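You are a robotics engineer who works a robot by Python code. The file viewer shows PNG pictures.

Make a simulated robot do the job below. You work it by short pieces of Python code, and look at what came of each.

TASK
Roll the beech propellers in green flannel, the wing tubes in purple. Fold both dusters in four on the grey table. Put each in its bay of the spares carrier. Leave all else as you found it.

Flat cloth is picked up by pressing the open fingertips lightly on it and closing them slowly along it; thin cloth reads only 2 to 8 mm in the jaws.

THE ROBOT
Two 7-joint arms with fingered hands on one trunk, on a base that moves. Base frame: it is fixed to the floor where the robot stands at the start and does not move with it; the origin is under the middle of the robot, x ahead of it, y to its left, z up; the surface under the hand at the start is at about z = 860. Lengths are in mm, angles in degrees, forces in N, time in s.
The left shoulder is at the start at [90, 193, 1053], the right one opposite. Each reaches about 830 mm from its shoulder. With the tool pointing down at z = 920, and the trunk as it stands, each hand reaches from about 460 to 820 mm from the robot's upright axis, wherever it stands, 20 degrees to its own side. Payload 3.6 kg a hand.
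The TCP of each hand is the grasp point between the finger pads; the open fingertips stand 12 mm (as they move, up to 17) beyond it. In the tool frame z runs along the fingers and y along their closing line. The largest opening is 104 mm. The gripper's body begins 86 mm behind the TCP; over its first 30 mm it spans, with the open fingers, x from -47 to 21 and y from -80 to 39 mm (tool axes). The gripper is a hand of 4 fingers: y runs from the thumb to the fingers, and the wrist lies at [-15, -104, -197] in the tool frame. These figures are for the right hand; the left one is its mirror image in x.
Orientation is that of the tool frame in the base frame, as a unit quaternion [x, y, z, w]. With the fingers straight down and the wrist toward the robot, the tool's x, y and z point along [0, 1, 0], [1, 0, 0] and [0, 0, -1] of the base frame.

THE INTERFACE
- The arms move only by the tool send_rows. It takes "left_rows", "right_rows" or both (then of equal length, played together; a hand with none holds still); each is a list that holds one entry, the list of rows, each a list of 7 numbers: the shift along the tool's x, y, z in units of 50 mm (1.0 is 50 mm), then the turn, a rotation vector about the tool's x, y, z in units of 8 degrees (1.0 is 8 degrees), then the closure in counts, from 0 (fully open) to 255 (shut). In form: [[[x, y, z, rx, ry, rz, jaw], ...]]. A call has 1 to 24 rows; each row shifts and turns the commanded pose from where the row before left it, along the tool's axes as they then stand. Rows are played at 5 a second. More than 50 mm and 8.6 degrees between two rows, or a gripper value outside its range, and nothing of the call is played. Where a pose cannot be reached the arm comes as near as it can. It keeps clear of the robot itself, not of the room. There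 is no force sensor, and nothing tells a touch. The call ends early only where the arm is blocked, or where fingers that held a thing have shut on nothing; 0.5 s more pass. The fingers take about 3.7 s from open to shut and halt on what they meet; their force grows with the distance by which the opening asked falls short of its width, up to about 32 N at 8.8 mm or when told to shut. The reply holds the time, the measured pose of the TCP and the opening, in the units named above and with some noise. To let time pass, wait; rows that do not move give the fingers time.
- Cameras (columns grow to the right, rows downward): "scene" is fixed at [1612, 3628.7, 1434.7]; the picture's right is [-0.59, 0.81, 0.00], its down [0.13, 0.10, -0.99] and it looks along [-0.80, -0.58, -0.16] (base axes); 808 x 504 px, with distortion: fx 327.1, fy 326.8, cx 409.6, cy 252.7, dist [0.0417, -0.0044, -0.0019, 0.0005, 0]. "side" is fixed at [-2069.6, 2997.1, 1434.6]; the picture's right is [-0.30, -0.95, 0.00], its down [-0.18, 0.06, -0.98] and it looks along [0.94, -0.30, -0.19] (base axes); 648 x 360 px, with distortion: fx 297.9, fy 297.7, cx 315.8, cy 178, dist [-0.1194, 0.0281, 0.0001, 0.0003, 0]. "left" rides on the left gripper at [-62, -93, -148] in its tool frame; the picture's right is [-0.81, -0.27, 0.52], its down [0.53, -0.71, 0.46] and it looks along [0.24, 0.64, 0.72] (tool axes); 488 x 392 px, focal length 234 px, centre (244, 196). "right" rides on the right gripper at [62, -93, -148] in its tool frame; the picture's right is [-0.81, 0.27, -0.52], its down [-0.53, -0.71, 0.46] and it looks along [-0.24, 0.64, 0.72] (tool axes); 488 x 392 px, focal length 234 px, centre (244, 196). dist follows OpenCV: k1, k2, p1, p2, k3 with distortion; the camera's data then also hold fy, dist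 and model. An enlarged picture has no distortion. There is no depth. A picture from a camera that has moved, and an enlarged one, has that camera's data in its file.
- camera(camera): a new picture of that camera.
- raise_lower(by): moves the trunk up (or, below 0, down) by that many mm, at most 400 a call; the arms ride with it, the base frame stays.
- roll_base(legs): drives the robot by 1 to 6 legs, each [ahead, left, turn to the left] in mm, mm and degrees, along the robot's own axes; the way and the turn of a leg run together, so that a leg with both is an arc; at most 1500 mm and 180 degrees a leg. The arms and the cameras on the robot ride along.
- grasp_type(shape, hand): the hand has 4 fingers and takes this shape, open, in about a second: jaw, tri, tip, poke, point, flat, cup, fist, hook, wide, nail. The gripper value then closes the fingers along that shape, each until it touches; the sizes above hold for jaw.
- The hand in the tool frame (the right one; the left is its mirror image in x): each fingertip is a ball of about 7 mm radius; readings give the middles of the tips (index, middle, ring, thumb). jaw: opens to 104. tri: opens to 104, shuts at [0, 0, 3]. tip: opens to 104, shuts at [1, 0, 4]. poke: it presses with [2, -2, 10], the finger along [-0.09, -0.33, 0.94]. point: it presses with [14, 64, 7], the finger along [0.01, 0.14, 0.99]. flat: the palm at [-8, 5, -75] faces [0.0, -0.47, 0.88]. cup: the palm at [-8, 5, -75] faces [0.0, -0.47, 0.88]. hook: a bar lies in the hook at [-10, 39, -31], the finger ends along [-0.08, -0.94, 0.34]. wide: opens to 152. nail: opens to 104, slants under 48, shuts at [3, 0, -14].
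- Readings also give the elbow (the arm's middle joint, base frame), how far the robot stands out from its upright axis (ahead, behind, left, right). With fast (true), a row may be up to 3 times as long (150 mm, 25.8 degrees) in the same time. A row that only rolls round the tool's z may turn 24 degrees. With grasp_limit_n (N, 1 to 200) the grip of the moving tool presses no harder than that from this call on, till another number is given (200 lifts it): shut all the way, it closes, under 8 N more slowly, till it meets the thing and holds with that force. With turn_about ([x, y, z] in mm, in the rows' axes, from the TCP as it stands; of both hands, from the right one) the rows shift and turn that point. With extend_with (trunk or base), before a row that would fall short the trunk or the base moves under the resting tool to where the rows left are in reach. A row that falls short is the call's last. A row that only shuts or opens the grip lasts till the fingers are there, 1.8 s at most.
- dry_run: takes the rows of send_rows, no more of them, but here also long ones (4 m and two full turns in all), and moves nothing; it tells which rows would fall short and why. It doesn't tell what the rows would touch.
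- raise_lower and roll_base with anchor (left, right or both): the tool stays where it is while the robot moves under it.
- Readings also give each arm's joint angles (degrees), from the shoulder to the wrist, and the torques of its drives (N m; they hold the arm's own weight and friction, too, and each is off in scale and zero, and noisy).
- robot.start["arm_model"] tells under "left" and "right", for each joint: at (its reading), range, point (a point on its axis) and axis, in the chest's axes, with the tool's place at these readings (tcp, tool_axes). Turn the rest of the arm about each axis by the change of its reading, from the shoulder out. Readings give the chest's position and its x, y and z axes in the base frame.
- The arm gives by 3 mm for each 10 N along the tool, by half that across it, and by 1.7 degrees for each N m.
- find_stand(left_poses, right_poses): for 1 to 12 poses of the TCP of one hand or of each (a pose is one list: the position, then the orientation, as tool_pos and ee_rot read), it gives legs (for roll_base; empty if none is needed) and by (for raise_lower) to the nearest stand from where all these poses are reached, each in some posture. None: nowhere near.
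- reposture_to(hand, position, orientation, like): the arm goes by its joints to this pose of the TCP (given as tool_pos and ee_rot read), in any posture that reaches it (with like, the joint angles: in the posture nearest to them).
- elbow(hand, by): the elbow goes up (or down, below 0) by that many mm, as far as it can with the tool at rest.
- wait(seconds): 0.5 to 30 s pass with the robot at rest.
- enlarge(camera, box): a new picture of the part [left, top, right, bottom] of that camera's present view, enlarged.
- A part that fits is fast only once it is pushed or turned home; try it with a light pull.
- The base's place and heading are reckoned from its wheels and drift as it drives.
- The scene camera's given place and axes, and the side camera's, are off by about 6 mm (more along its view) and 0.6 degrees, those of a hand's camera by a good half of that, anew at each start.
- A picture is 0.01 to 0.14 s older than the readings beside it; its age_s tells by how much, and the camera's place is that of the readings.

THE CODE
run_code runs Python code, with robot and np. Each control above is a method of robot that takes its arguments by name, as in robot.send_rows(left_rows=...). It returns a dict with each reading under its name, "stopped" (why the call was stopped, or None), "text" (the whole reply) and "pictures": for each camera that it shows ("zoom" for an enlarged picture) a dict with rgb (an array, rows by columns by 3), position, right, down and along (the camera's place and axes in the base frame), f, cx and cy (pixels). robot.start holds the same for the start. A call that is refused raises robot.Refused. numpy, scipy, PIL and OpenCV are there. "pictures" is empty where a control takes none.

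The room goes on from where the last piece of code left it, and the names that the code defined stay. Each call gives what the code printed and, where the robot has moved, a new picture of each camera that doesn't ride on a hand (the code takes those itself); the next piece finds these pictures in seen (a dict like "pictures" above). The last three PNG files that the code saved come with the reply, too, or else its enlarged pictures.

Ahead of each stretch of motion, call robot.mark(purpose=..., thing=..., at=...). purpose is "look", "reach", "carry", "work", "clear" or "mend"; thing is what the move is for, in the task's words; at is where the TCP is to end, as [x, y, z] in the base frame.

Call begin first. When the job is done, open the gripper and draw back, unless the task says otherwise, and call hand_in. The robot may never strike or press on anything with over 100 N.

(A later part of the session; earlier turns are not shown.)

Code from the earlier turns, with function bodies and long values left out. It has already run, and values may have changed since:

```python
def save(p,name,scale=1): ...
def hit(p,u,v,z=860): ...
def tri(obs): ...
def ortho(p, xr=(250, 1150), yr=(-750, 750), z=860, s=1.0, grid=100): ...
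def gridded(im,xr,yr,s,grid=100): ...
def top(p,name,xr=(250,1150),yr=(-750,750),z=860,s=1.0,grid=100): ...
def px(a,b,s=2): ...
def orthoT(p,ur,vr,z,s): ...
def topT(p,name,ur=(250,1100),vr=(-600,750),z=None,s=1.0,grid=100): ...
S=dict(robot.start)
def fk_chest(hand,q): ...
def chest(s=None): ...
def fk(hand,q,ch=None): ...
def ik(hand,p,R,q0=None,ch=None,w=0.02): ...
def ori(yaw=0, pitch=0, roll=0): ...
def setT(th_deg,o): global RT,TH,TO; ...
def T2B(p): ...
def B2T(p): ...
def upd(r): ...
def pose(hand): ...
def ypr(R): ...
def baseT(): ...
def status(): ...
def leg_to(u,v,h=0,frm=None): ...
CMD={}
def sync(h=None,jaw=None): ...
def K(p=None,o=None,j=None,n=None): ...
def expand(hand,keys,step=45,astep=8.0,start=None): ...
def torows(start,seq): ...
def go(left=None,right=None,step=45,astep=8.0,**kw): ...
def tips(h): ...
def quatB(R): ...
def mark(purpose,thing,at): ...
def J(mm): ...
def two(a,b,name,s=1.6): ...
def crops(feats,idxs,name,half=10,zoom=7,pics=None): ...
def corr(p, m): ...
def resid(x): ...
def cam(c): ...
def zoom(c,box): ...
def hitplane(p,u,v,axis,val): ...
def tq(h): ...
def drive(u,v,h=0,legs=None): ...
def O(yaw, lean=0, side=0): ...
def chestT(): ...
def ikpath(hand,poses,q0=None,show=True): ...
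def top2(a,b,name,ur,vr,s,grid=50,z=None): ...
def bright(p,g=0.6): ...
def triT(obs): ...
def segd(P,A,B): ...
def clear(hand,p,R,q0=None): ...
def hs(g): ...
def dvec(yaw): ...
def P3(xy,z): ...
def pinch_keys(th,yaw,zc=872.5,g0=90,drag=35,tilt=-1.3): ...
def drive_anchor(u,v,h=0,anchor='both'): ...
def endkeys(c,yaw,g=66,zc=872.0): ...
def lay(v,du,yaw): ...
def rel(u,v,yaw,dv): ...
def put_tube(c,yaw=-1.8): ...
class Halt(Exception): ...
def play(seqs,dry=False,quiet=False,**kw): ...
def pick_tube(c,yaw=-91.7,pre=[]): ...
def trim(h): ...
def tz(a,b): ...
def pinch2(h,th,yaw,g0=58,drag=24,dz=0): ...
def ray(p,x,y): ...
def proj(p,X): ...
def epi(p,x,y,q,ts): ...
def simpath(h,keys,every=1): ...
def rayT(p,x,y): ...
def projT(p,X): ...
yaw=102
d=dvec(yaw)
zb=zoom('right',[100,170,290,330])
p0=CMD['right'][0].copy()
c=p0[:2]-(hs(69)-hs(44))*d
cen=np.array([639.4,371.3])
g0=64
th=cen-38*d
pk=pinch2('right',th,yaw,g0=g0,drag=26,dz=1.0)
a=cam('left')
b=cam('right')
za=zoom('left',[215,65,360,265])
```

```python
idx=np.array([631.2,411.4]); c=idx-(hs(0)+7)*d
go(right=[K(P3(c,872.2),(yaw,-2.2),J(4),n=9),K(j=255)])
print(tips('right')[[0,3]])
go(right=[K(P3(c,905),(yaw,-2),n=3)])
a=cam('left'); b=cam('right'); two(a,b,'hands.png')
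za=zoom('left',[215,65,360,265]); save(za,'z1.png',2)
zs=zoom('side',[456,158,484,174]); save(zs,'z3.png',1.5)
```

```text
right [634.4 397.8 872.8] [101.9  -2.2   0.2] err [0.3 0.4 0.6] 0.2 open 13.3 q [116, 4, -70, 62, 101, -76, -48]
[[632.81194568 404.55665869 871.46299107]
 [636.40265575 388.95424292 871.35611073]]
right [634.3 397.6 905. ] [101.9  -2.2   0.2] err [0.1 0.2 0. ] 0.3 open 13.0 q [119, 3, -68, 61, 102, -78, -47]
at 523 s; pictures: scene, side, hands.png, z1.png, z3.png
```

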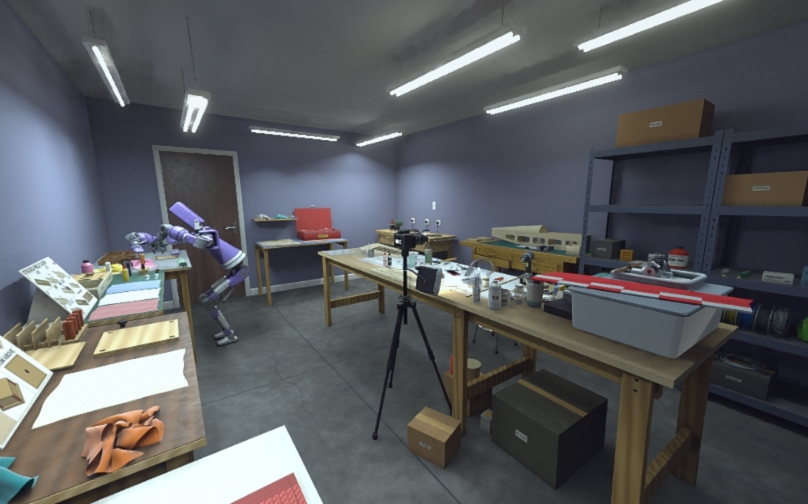

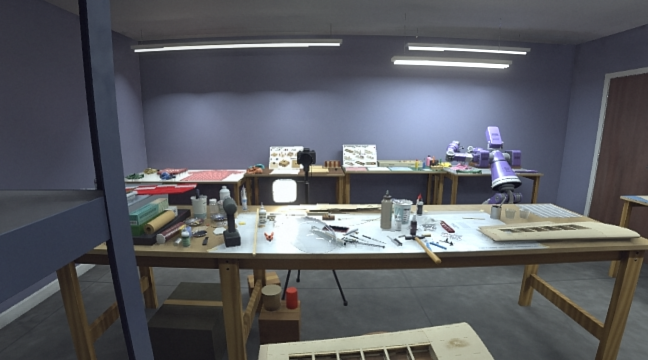

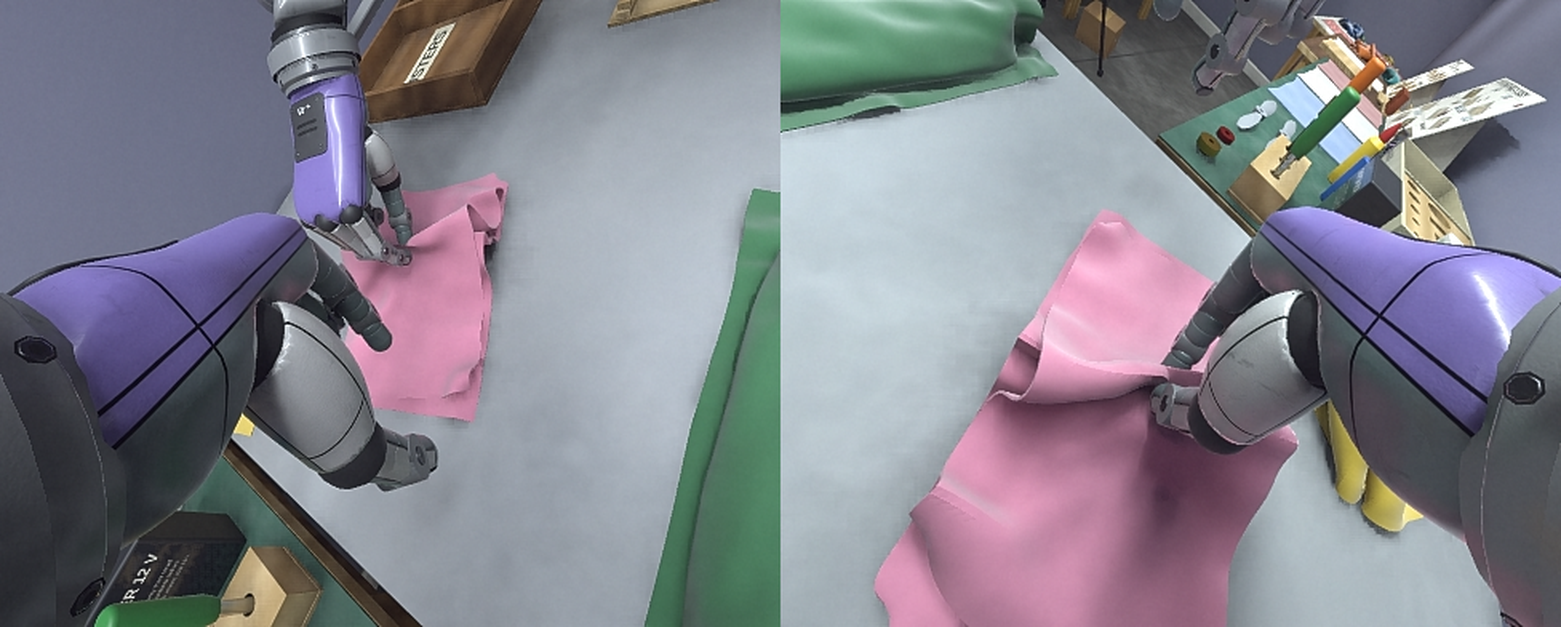

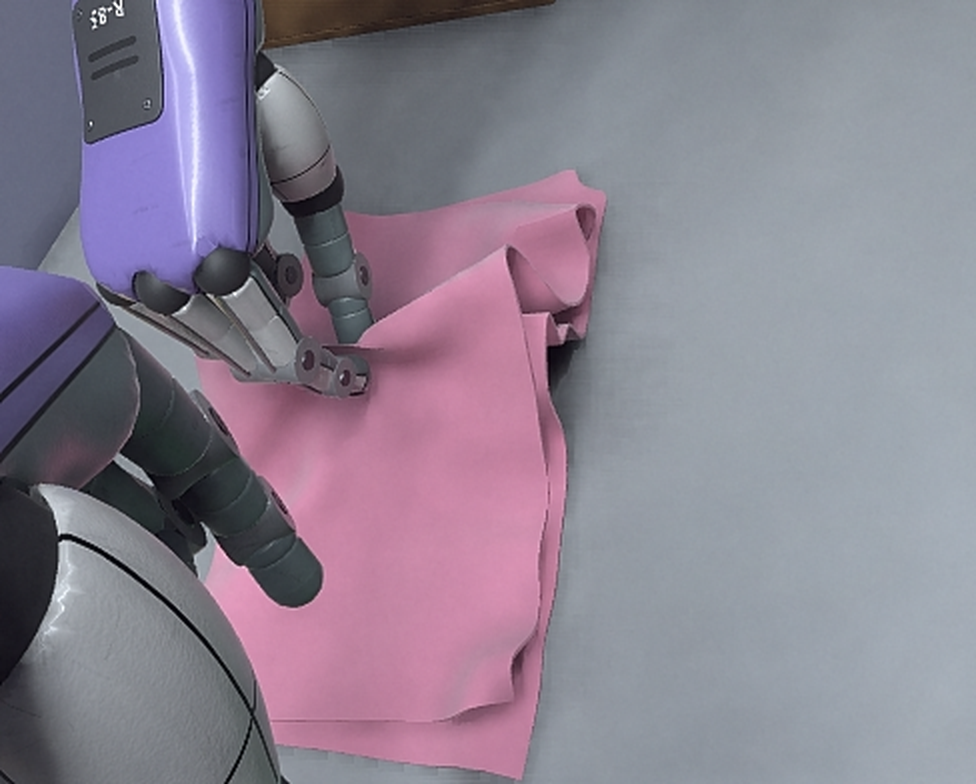

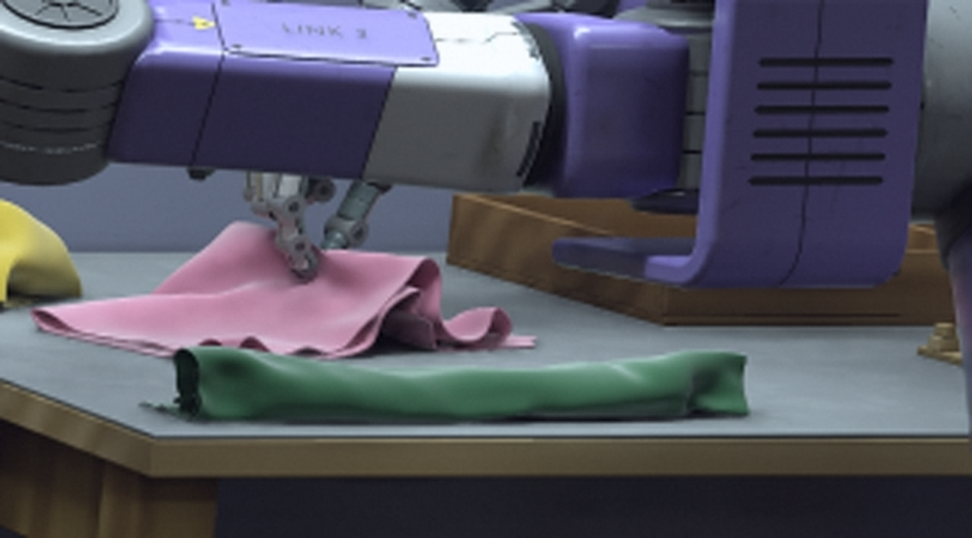

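```python
mark('work','pink duster',[625,360,1040])
go(right=[K([632,392,960],(yaw,-2),n=3),K([625,370,1035],O(98,-8),n=4)])
a=cam('left'); b=cam('right'); two(a,b,'hands.png')
zc=zoom('scene',[128,235,158,270]); save(zc,'z1.png',1.3)
zs=zoom('side',[452,148,488,174]); save(zs,'z3.png',1.5)
```

```text
right [ 625.1  369.9 1034.8] [98.1  1.4 -7.9] err [ 0.1 -0.1 -0.2] 0.4 open 12.8 q [132, 8, -64, 70, 102, -84, -36]
at 526 s; pictures: scene, side, hands.png, z1.png, z3.png
```

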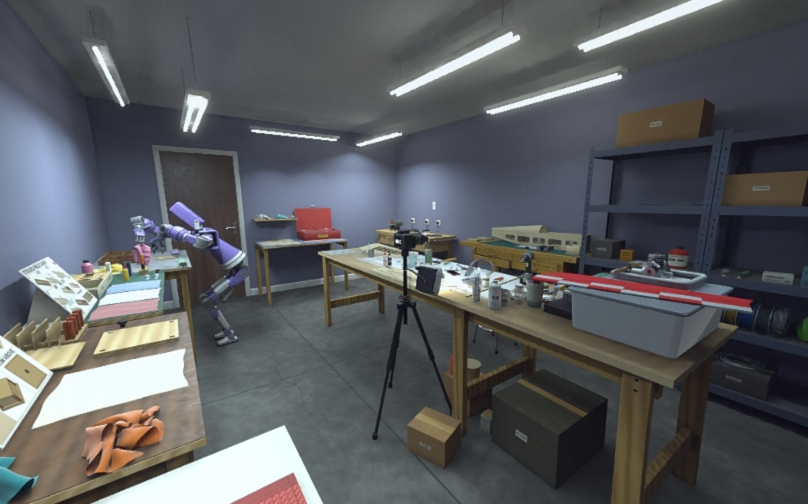

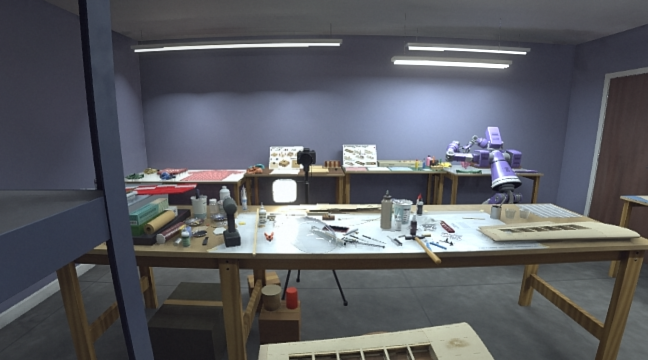

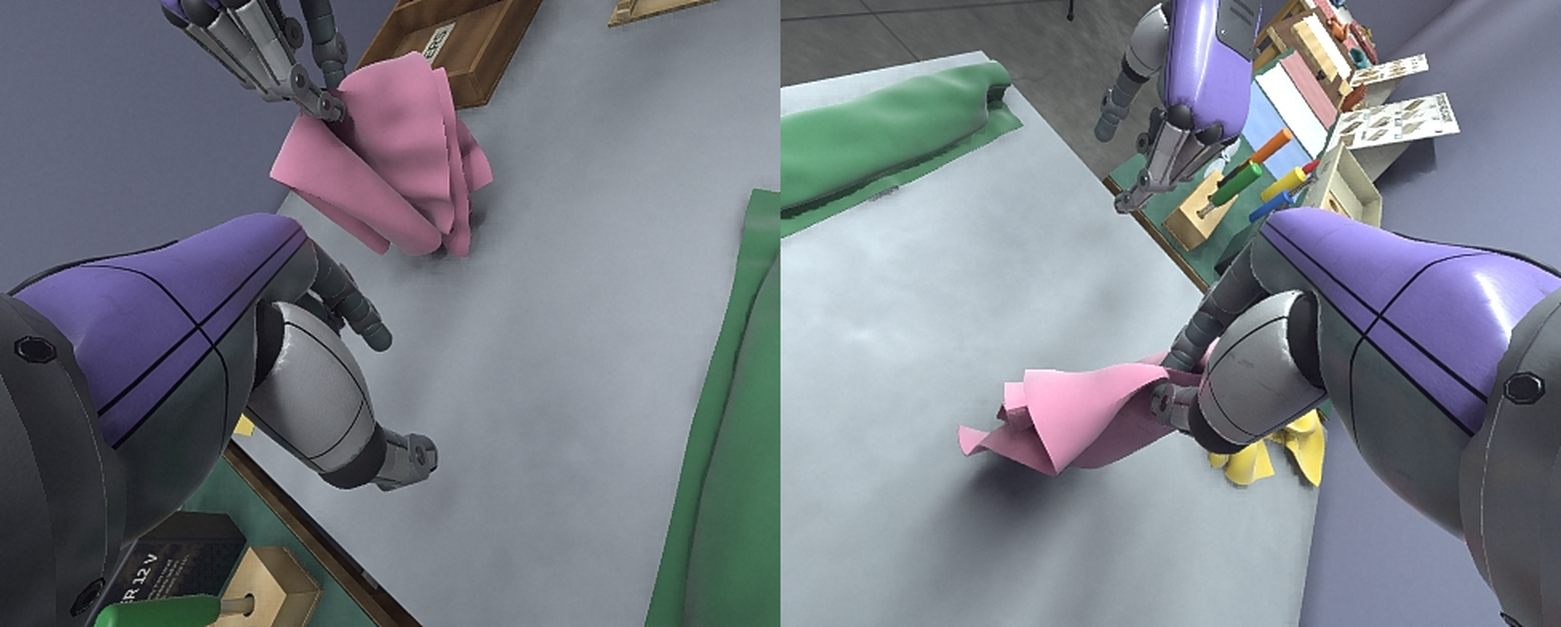

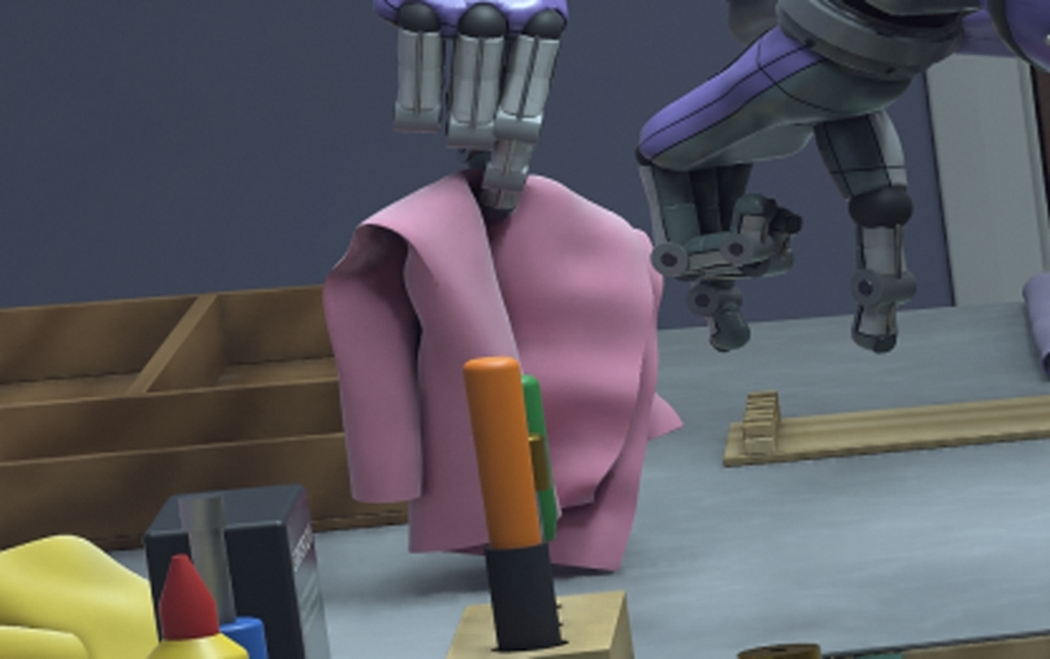

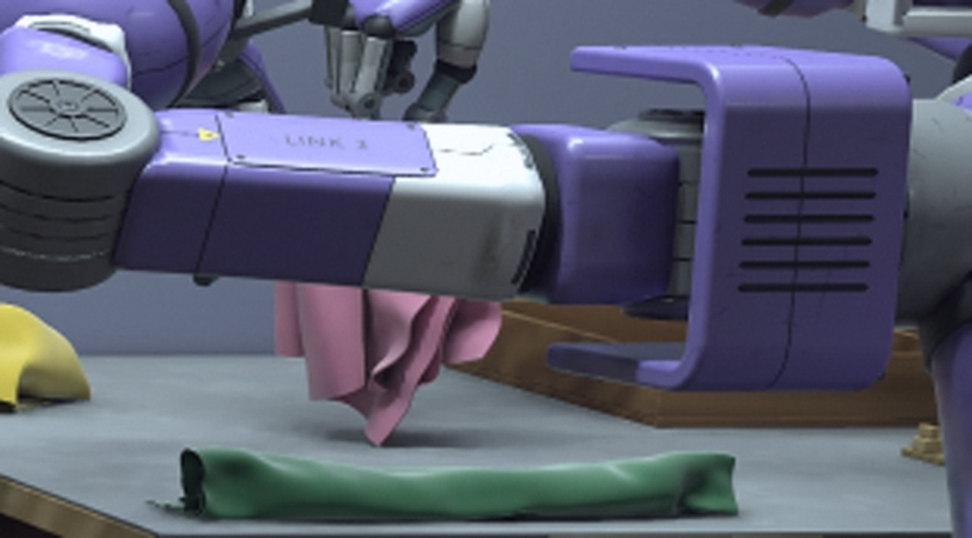

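```python
ch=chestT()
def chk(h,p,R,q0=None,ch=None):
    q,e,er=ik(h,np.array(p,float),R,q0,ch or chestT()); print(h,p,q.round(0),round(e,1),round(er,1)); return q
q=chk('right',[700,330,1030],O(50,-8))
q=chk('right',[780,330,1020],O(5,-8),q)
q2=chk('right',[920,275,1010],O(5,-25),q)
q=chk('right',[640,330,885],O(5,-10),q)
q=chk('right',[640,270,880],O(10,0,-25),q)
q=chk('right',[920,215,1010],O(10,-25,-25),q)
q=chk('right',[790,215,880],O(10,-25,-25),q)
q=chk('left',[640,392,880],O(-10,0,25))
q=chk('left',[920,337,1010],O(-10,-25,25),q)
q=chk('left',[790,337,880],O(-10,-25,25),q)
print({k:v for k,v in S.items() if 'stand' in k or 'out' in k})
```

```text
right [700, 330, 1030] [131.  15. -68.  78.  76. -75.  11.] 0.0 0.0
right [780, 330, 1020] [135.   2. -76.  59.  56. -79.  51.] 0.0 0.0
right [920, 275, 1010] [133. -12. -77.  12.  54. -43.  28.] 0.6 0.1
right [640, 330, 885] [120.  15. -83. 107.  40. -92.  82.] 0.0 0.0
right [640, 270, 880] [109.  39. -72. 114.  53. -64.  75.] 0.0 0.0
right [920, 215, 1010] [122.  11. -57.  35.  74. -38.   5.] 0.1 0.0
right [790, 215, 880] [ 88.  30. -45.  91.  37. -45.  39.] 0.0 0.0
left [640, 392, 880] [104.  60. -65. 116.  68. -55.  55.] 0.0 0.0
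left [920, 337, 1010] [122.  14. -59.  37.  78. -38.   3.] 0.1 0.0
left [790, 337, 880] [ 88.  34. -46.  92.  40. -43.  38.] 0.0 0.0
{'stands out': [590.0, 290.0, 570.0, 280.0], "left joints allow a turn about the tool's z of": [170.0, -140.0], "right joints allow a turn about the tool's z of": [170.0, -40.0], 'right hand out of reach, approached as far as the arm can': 'row 6 (row 6: the arm is stretched; short by 5.0 mm and 1.0 degrees)', 'left hand out of reach, approached as far as the arm can': 'row 8 (row 8: joint 6 at its end (1 is at the shoulder); short by 16.0 mm and 4.0 degrees)'}
at 526 s; pictures: none, as the robot has not moved
```

```python
mark('work','pink duster',[630,330,888])
go(right=[K([705,345,1042],O(52,-10),n=6),K([778,330,1032],O(6,-12),n=6),K([735,330,985],O(6,-14),n=2),K([680,330,925],O(6,-16),n=3),K([630,330,890],O(6,-18),n=3)])
a=cam('left'); b=cam('right'); two(a,b,'hands.png')
zc=zoom('scene',[122,245,152,272]); save(zc,'z1.png',1.3)
zs=zoom('side',[452,156,484,174]); save(zs,'z3.png',1.5)
```

```text
right [630.2 329.8 889.7] [  6.1 -17.9  -1.7] err [ 0.2 -0.2 -0.3] 0.2 open 11.0 q [128, 16, -94, 114, 36, -91, 93]
at 531 s; pictures: scene, side, hands.png, z1.png, z3.png
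```

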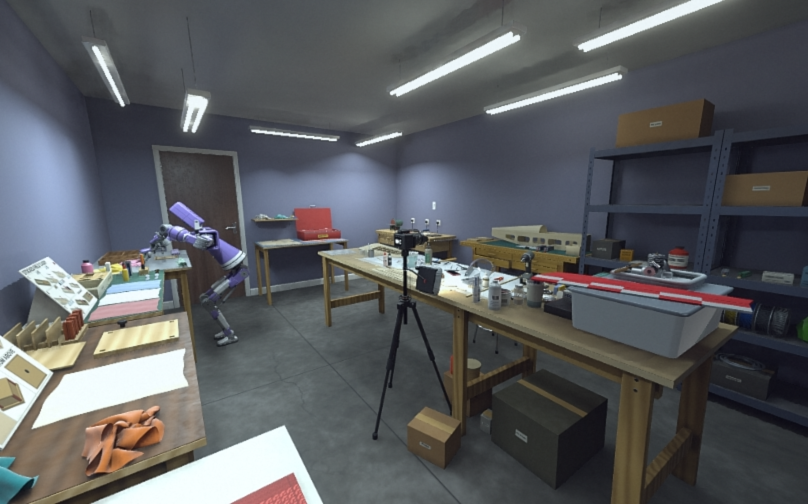

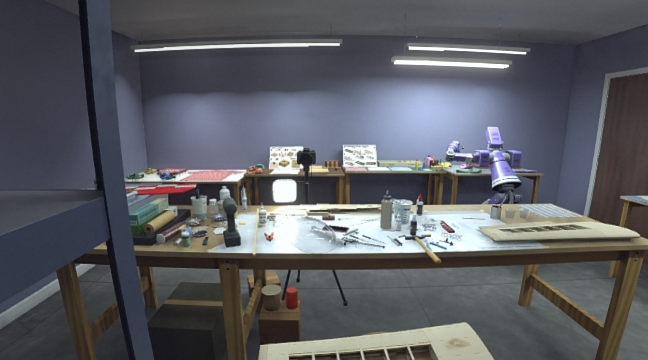

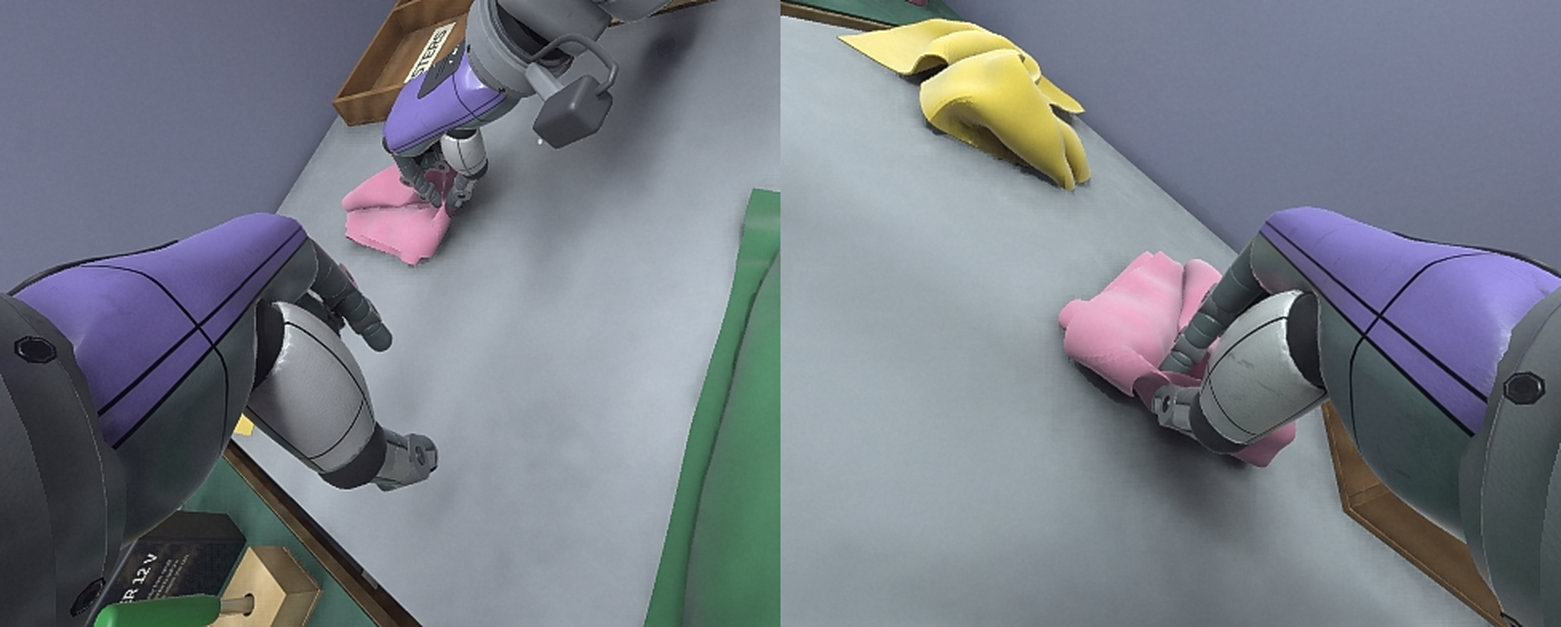

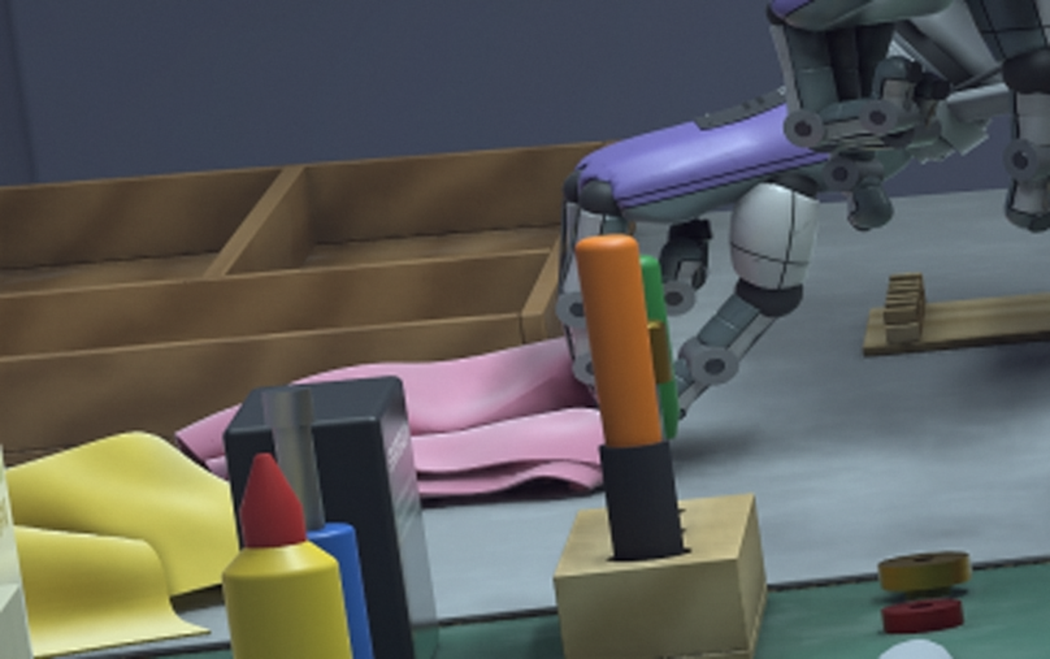

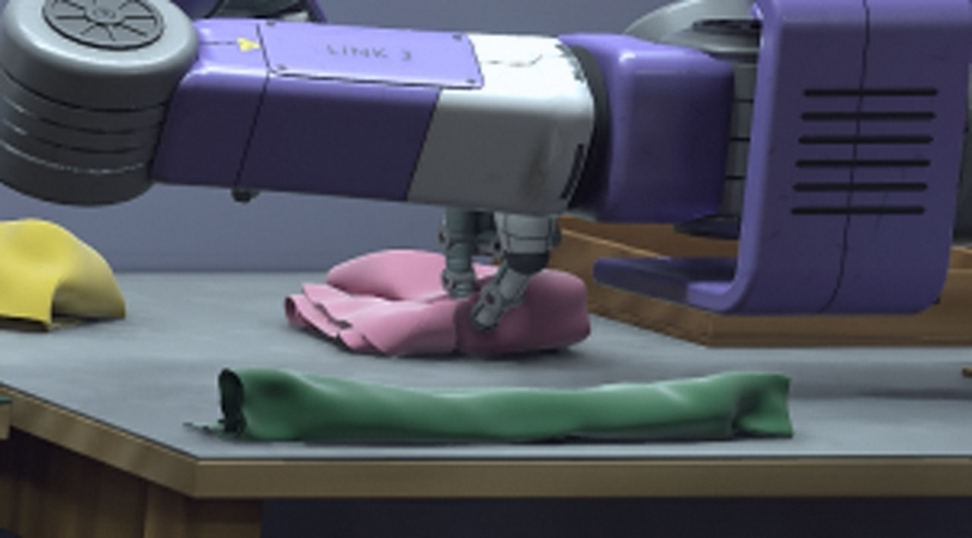

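```python
za=zoom('left',[205,90,305,175]); save(za,'z1.png',2)
zb=zoom('right',[160,145,340,300]); save(zb,'z2.png',2)
zs=zoom('side',[459,160,475,170]); save(zs,'z3.png',1.5)
print(tips('right')[[0,3]])
```

```text
[[637.2959453  331.3774397  890.11484888]
 [622.33717198 326.68166842 885.98025906]]
at 531 s; pictures: z1.png, z2.png, z3.png
```

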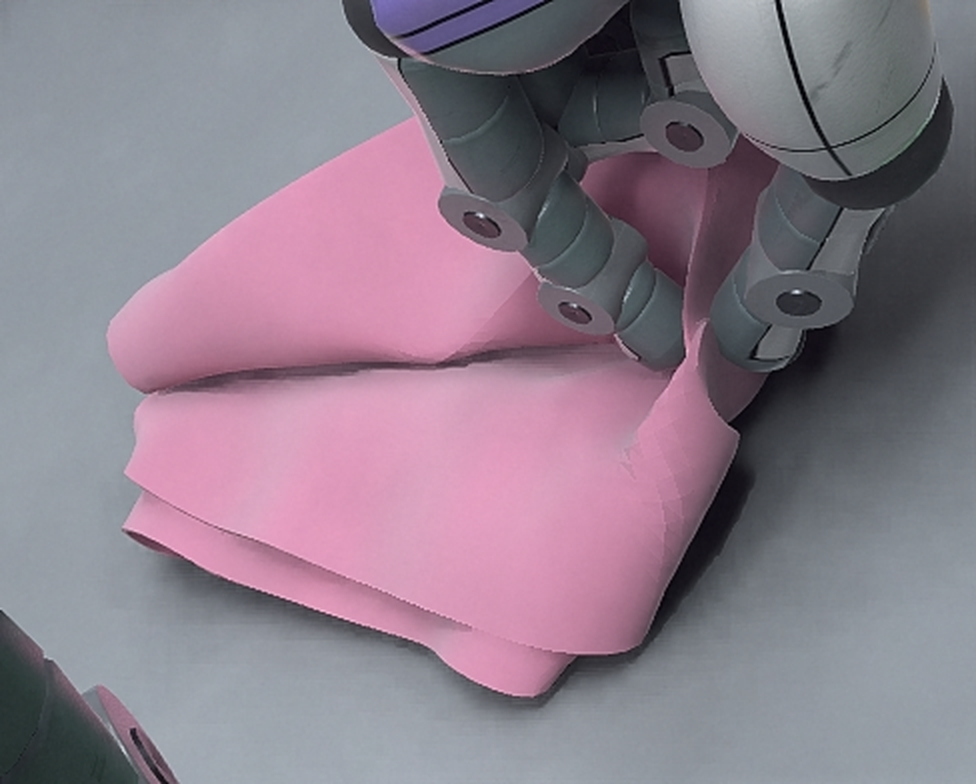

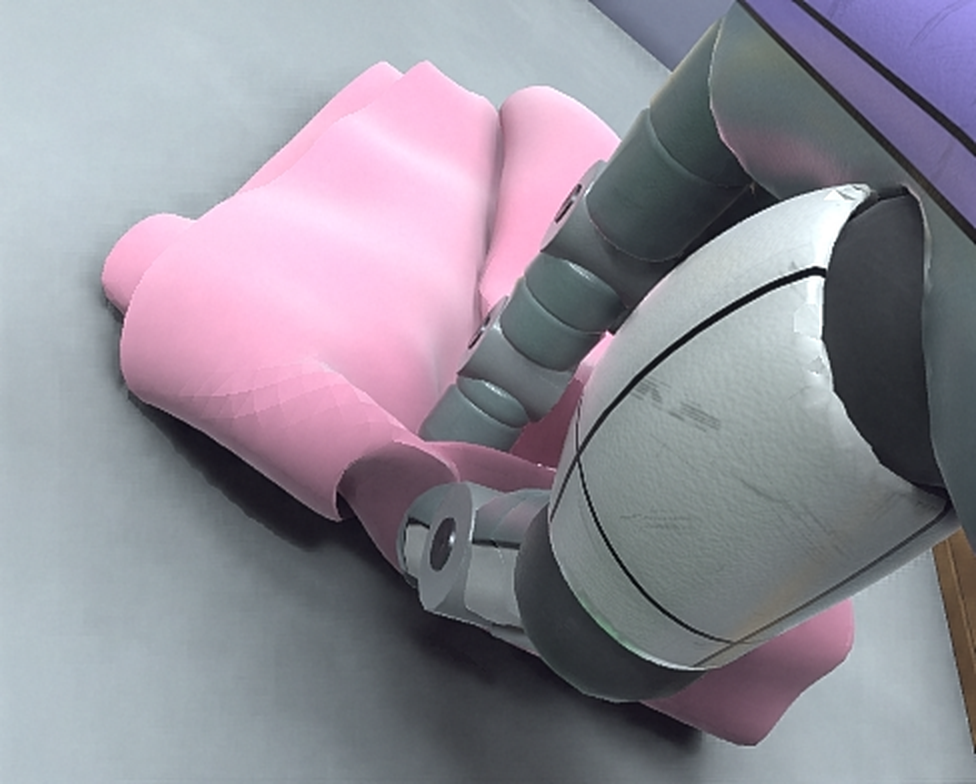

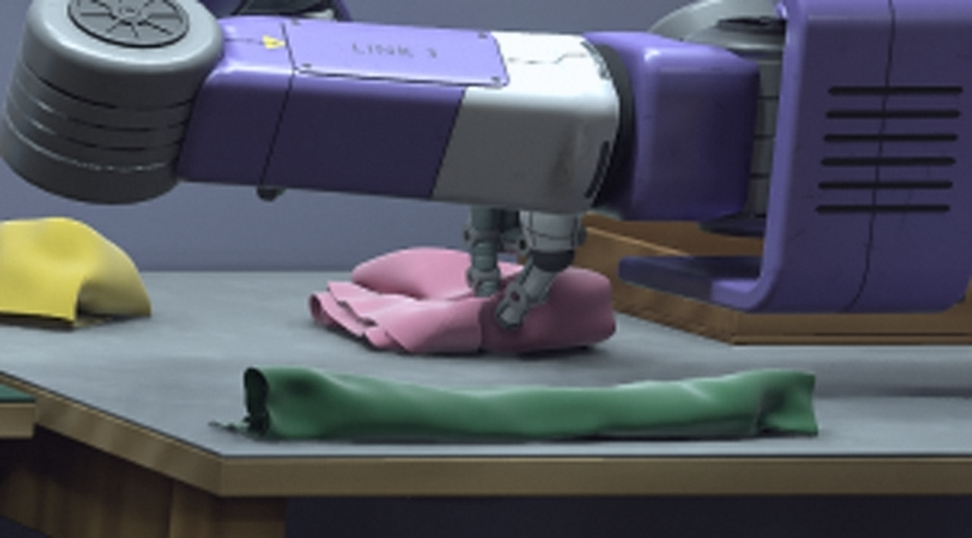

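```python
R_=[K([624,330,890],j=J(36),n=4),K([620,322,935],O(8,-12,-8),J(52),n=2),K([632,255,950],O(12,-2,-24),J(62),n=3)]
L=[K([540,500,980],n=4),K([590,450,965],O(-26,0,12),J(58),n=2),K([632,405,950],O(-12,-2,24),J(62),n=3)]
r=go(left=L,right=R_,dry=True)
if 'every row' in r['text']:
    mark('reach','pink duster',[640,395,875])
    go(left=L,right=R_)
    a=cam('left'); b=cam('right'); two(a,b,'hands.png')
    zs=zoom('side',[459,160,475,170]); save(zs,'z3.png',1.5)
```

```text
every row is in reach
left fingertips at the last pose, as now bent (base frame): [[752.0, 178.0, 950.0], [730.0, 222.0, 988.0], [735.0, 240.0, 989.0], [695.0, 210.0, 943.0]]
right fingertips at the last pose, as now bent (base frame): [[687.0, 54.0, 950.0], [668.0, 23.0, 1001.0], [663.0, 6.0, 1000.0], [671.0, 52.0, 947.0]]
left [632.3 403.8 948.7] [-11.2  -6.7 -23.3] err [ 0.3 -1.2 -1.3] 0.3 open 61.5 q [119, 64, -71, 117, 78, -57, 52]
right [632.3 254.5 949.9] [11.  -6.6 23.3] err [ 0.3 -0.5 -0.1] 0.2 open 61.5 q [124, 43, -77, 117, 63, -63, 74]
at 533 s; pictures: scene, side, hands.png, z3.png
```

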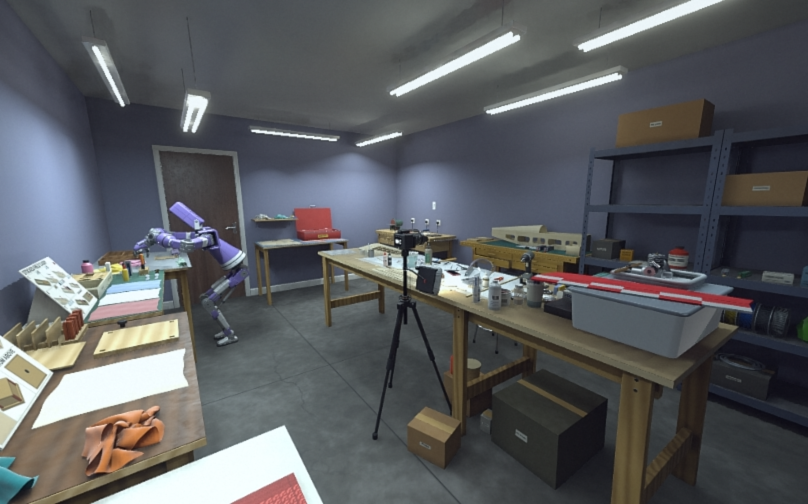

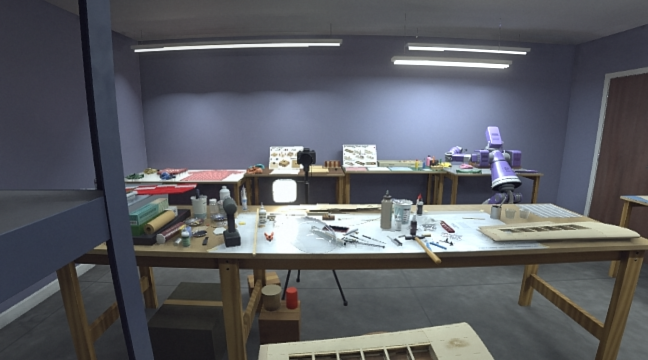

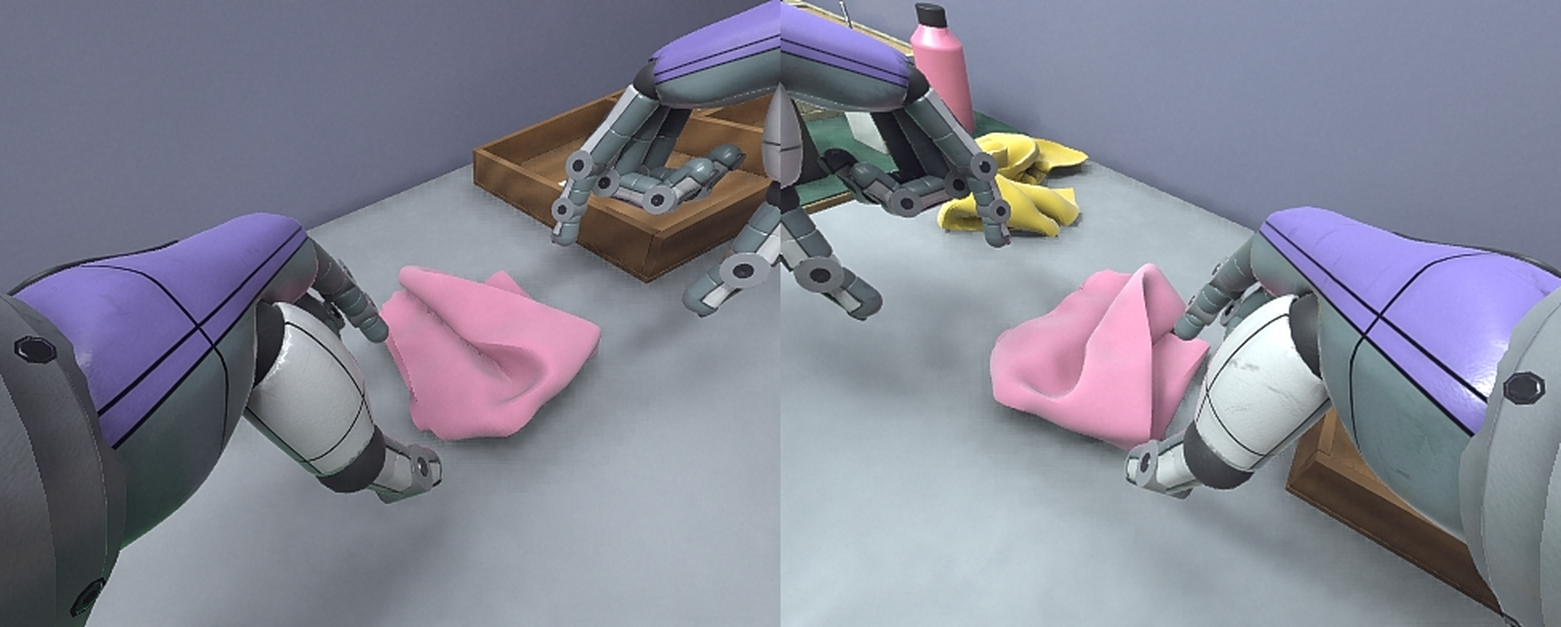

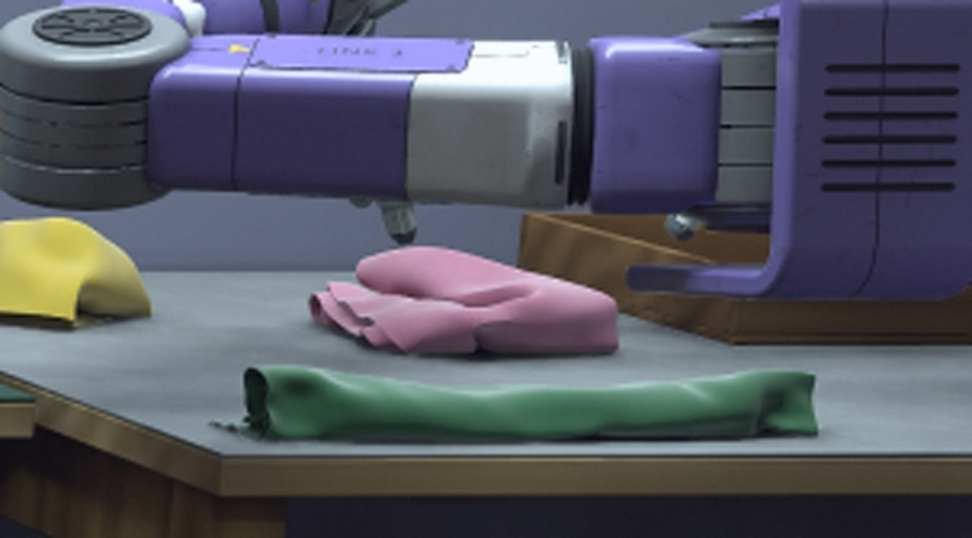

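```python
za=zoom('left',[230,155,390,285]); save(za,'z1.png',2)
zb=zoom('right',[120,155,280,285]); save(zb,'z2.png',2)
top2(a,b,'top.png',(590,820),((230,450),(230,450)),3.2,z=872)
```

```text
at 533 s; pictures: z1.png, z2.png, top.png
```

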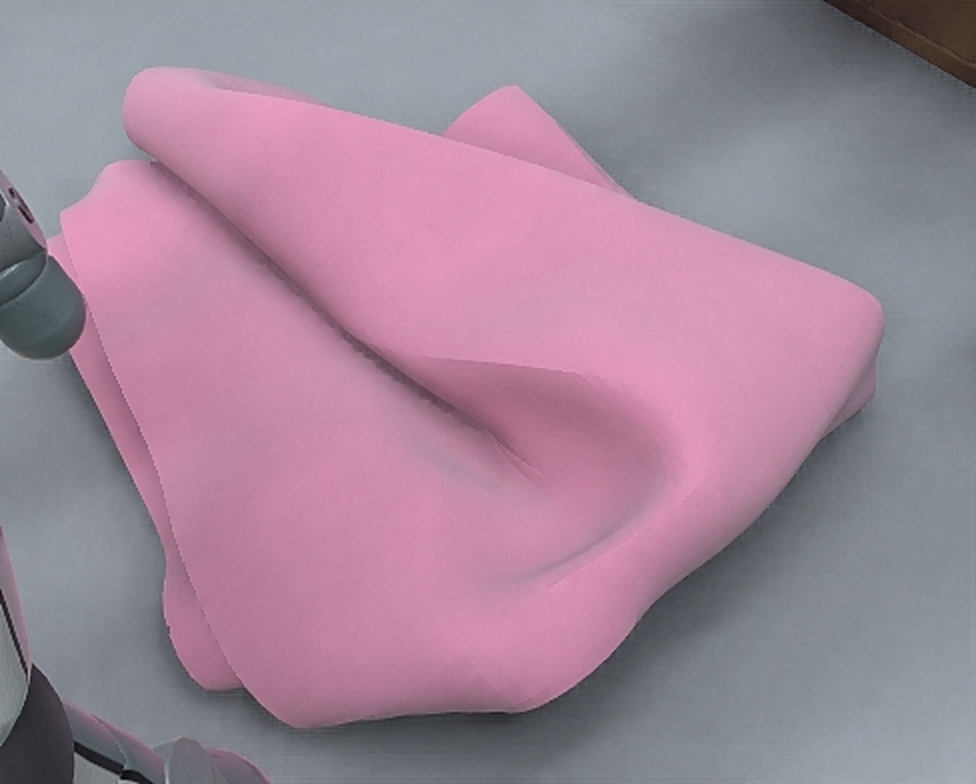

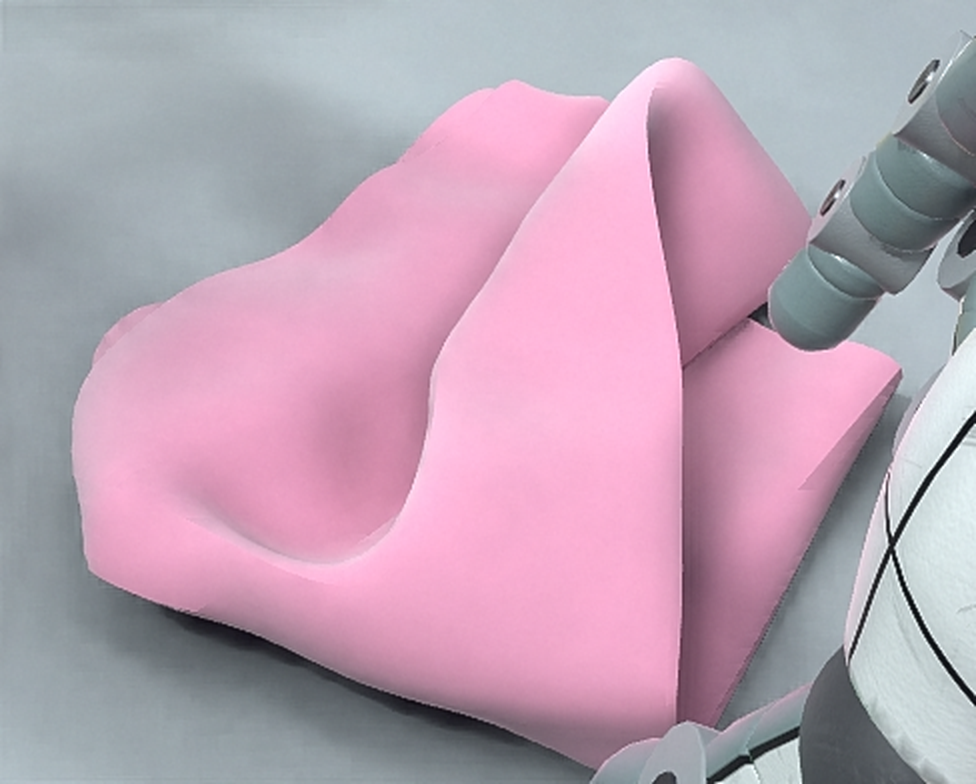

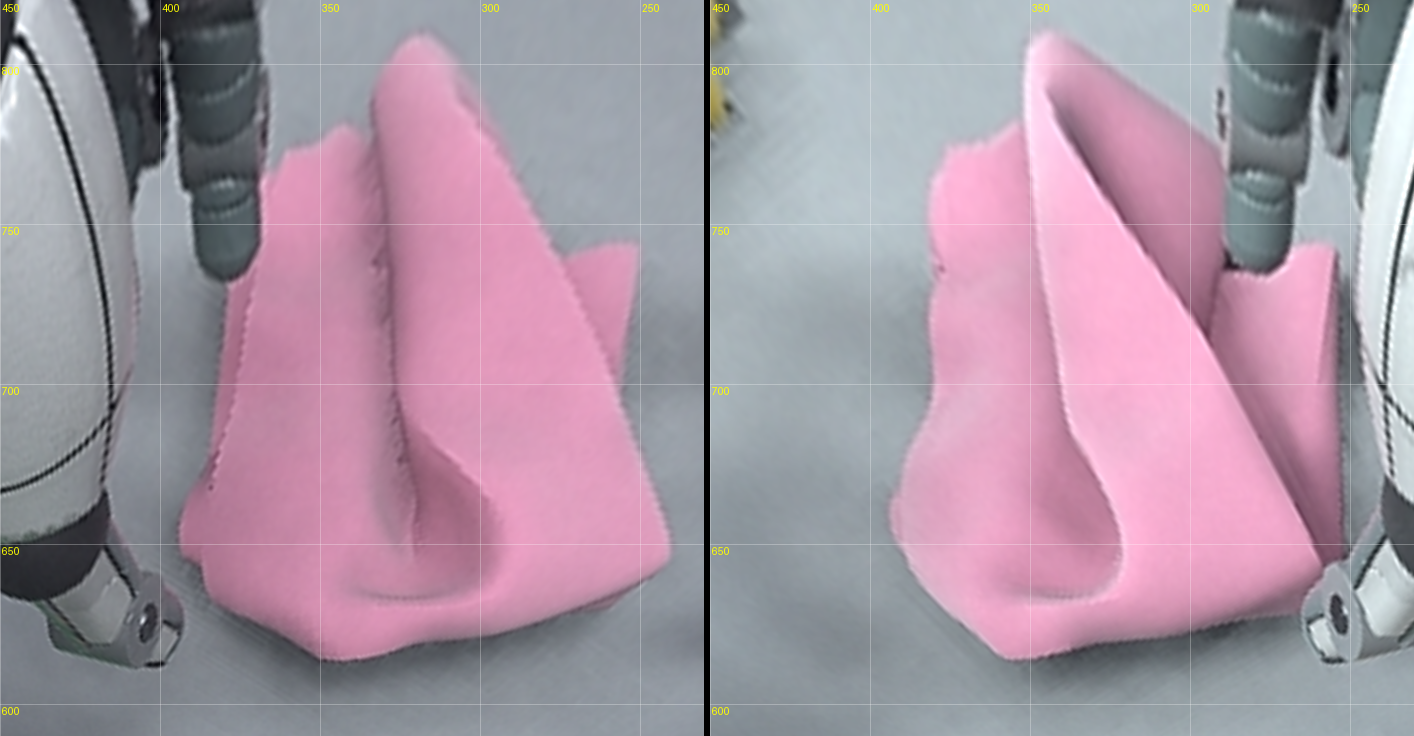

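```python
def tipoff(h):
    p,R=pose(h); return (tips(h)[[0,3]]-p)@R
print(tipoff('left').round(1),tipoff('right').round(1))
def scoop(h,idx,yaw,side,g0=44,zi=874,zt=869.0,gend=12):
    # index still at idx (xy) and height zi; thumb runs along the table at zt
    def pose_for(g,zi,zt):
        H=hs(g); pit=-np.degrees(np.arcsin(np.clip((zi-zt)/(2*H),-.45,.45)))
        R=ori(yaw,pit,-side); p=P3(idx,zi)-R@np.array([0,H,3.6]); return p,R
    p0,R0_=pose_for(g0,zi,zt); p1,R1=pose_for(gend+8,zi,zt+1.5)
    p2=P3(idx,zi)-R1@np.array([0,hs(gend-4),3.6])
    return dict(down=[K(p0+[0,0,22],R0_,J(g0),n=2),K(p0,n=3)],close=[K(p1,R1,J(gend+8),n=6),K(p2,j=J(3),n=3),K(j=255)],p=p2)
sl=scoop('left',[663,368],-12,24); sr=scoop('right',[660,274],12,-24)
r=go(left=sl['down']+sl['close'],right=sr['down']+sr['close'],dry=True)
if 'every row' in r['text']:
    mark('reach','pink duster',sl['p'])
    go(left=sl['down'],right=sr['down'])
    print(tips('left')[[0,3]].round(1),tips('right')[[0,3]].round(1))
    a=cam('left'); b=cam('right'); two(a,b,'hands.png')
```

```text
[[ -0.   38.5   4.2]
 [ -0.  -39.2   3. ]] [[ -0.2  37.5   4.4]
 [  0.  -39.4   3.1]]
every row is in reach
left fingertips at the last pose, as now bent (base frame): [[766.0, 137.0, 876.0], [741.0, 185.0, 914.0], [746.0, 202.0, 915.0], [699.0, 175.0, 869.0]]
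right fingertips at the last pose, as now bent (base frame): [[739.0, 60.0, 876.0], [690.0, 36.0, 915.0], [685.0, 18.0, 916.0], [662.0, 67.0, 870.0]]
left [634.8 374.6 875.3] [-11.9  -5.  -24. ] err [ 0.4 -0.9  0.5] 0.2 open 43.8 q [110, 60, -74, 117, 67, -51, 56]
right [631.9 266.2 875.3] [11.7 -5.  24.1] err [ 0.4 -0.2  0.5] 0.3 open 44.1 q [116, 42, -81, 116, 54, -57, 76]
[[663.1 366.8 873.7]
 [606.9 379.8 870. ]] [[660.3 273.4 874.3]
 [602.8 261.3 870.6]]
at 535 s; pictures: scene, side, hands.png
```

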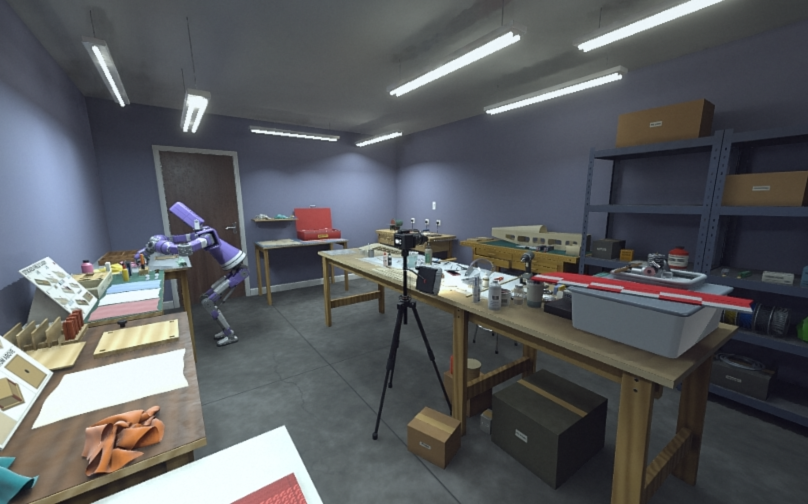

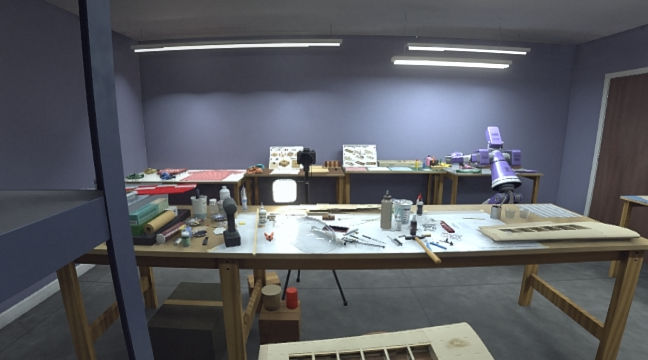

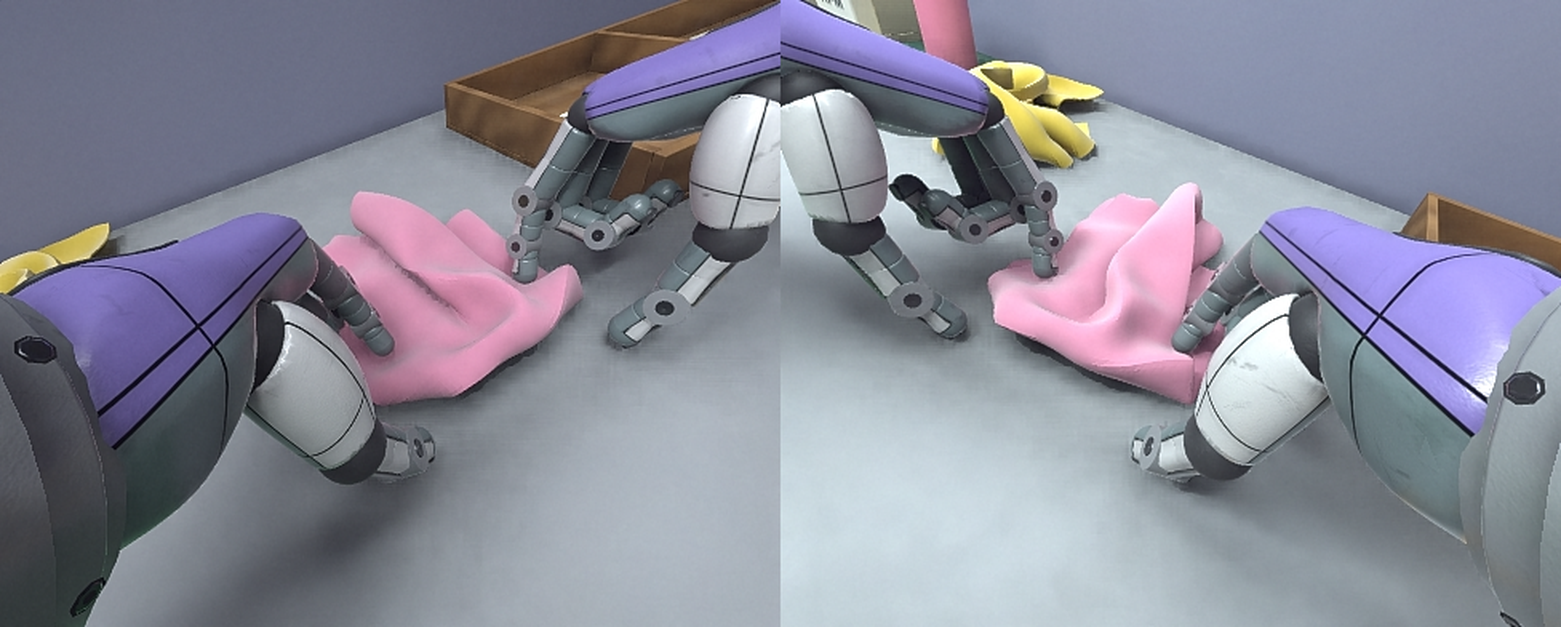

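```python
za=zoom('left',[280,120,400,225]); save(za,'z1.png',2)
zb=zoom('right',[195,160,305,270]); save(zb,'z2.png',2)
```

```text
at 535 s; pictures: z1.png, z2.png
```

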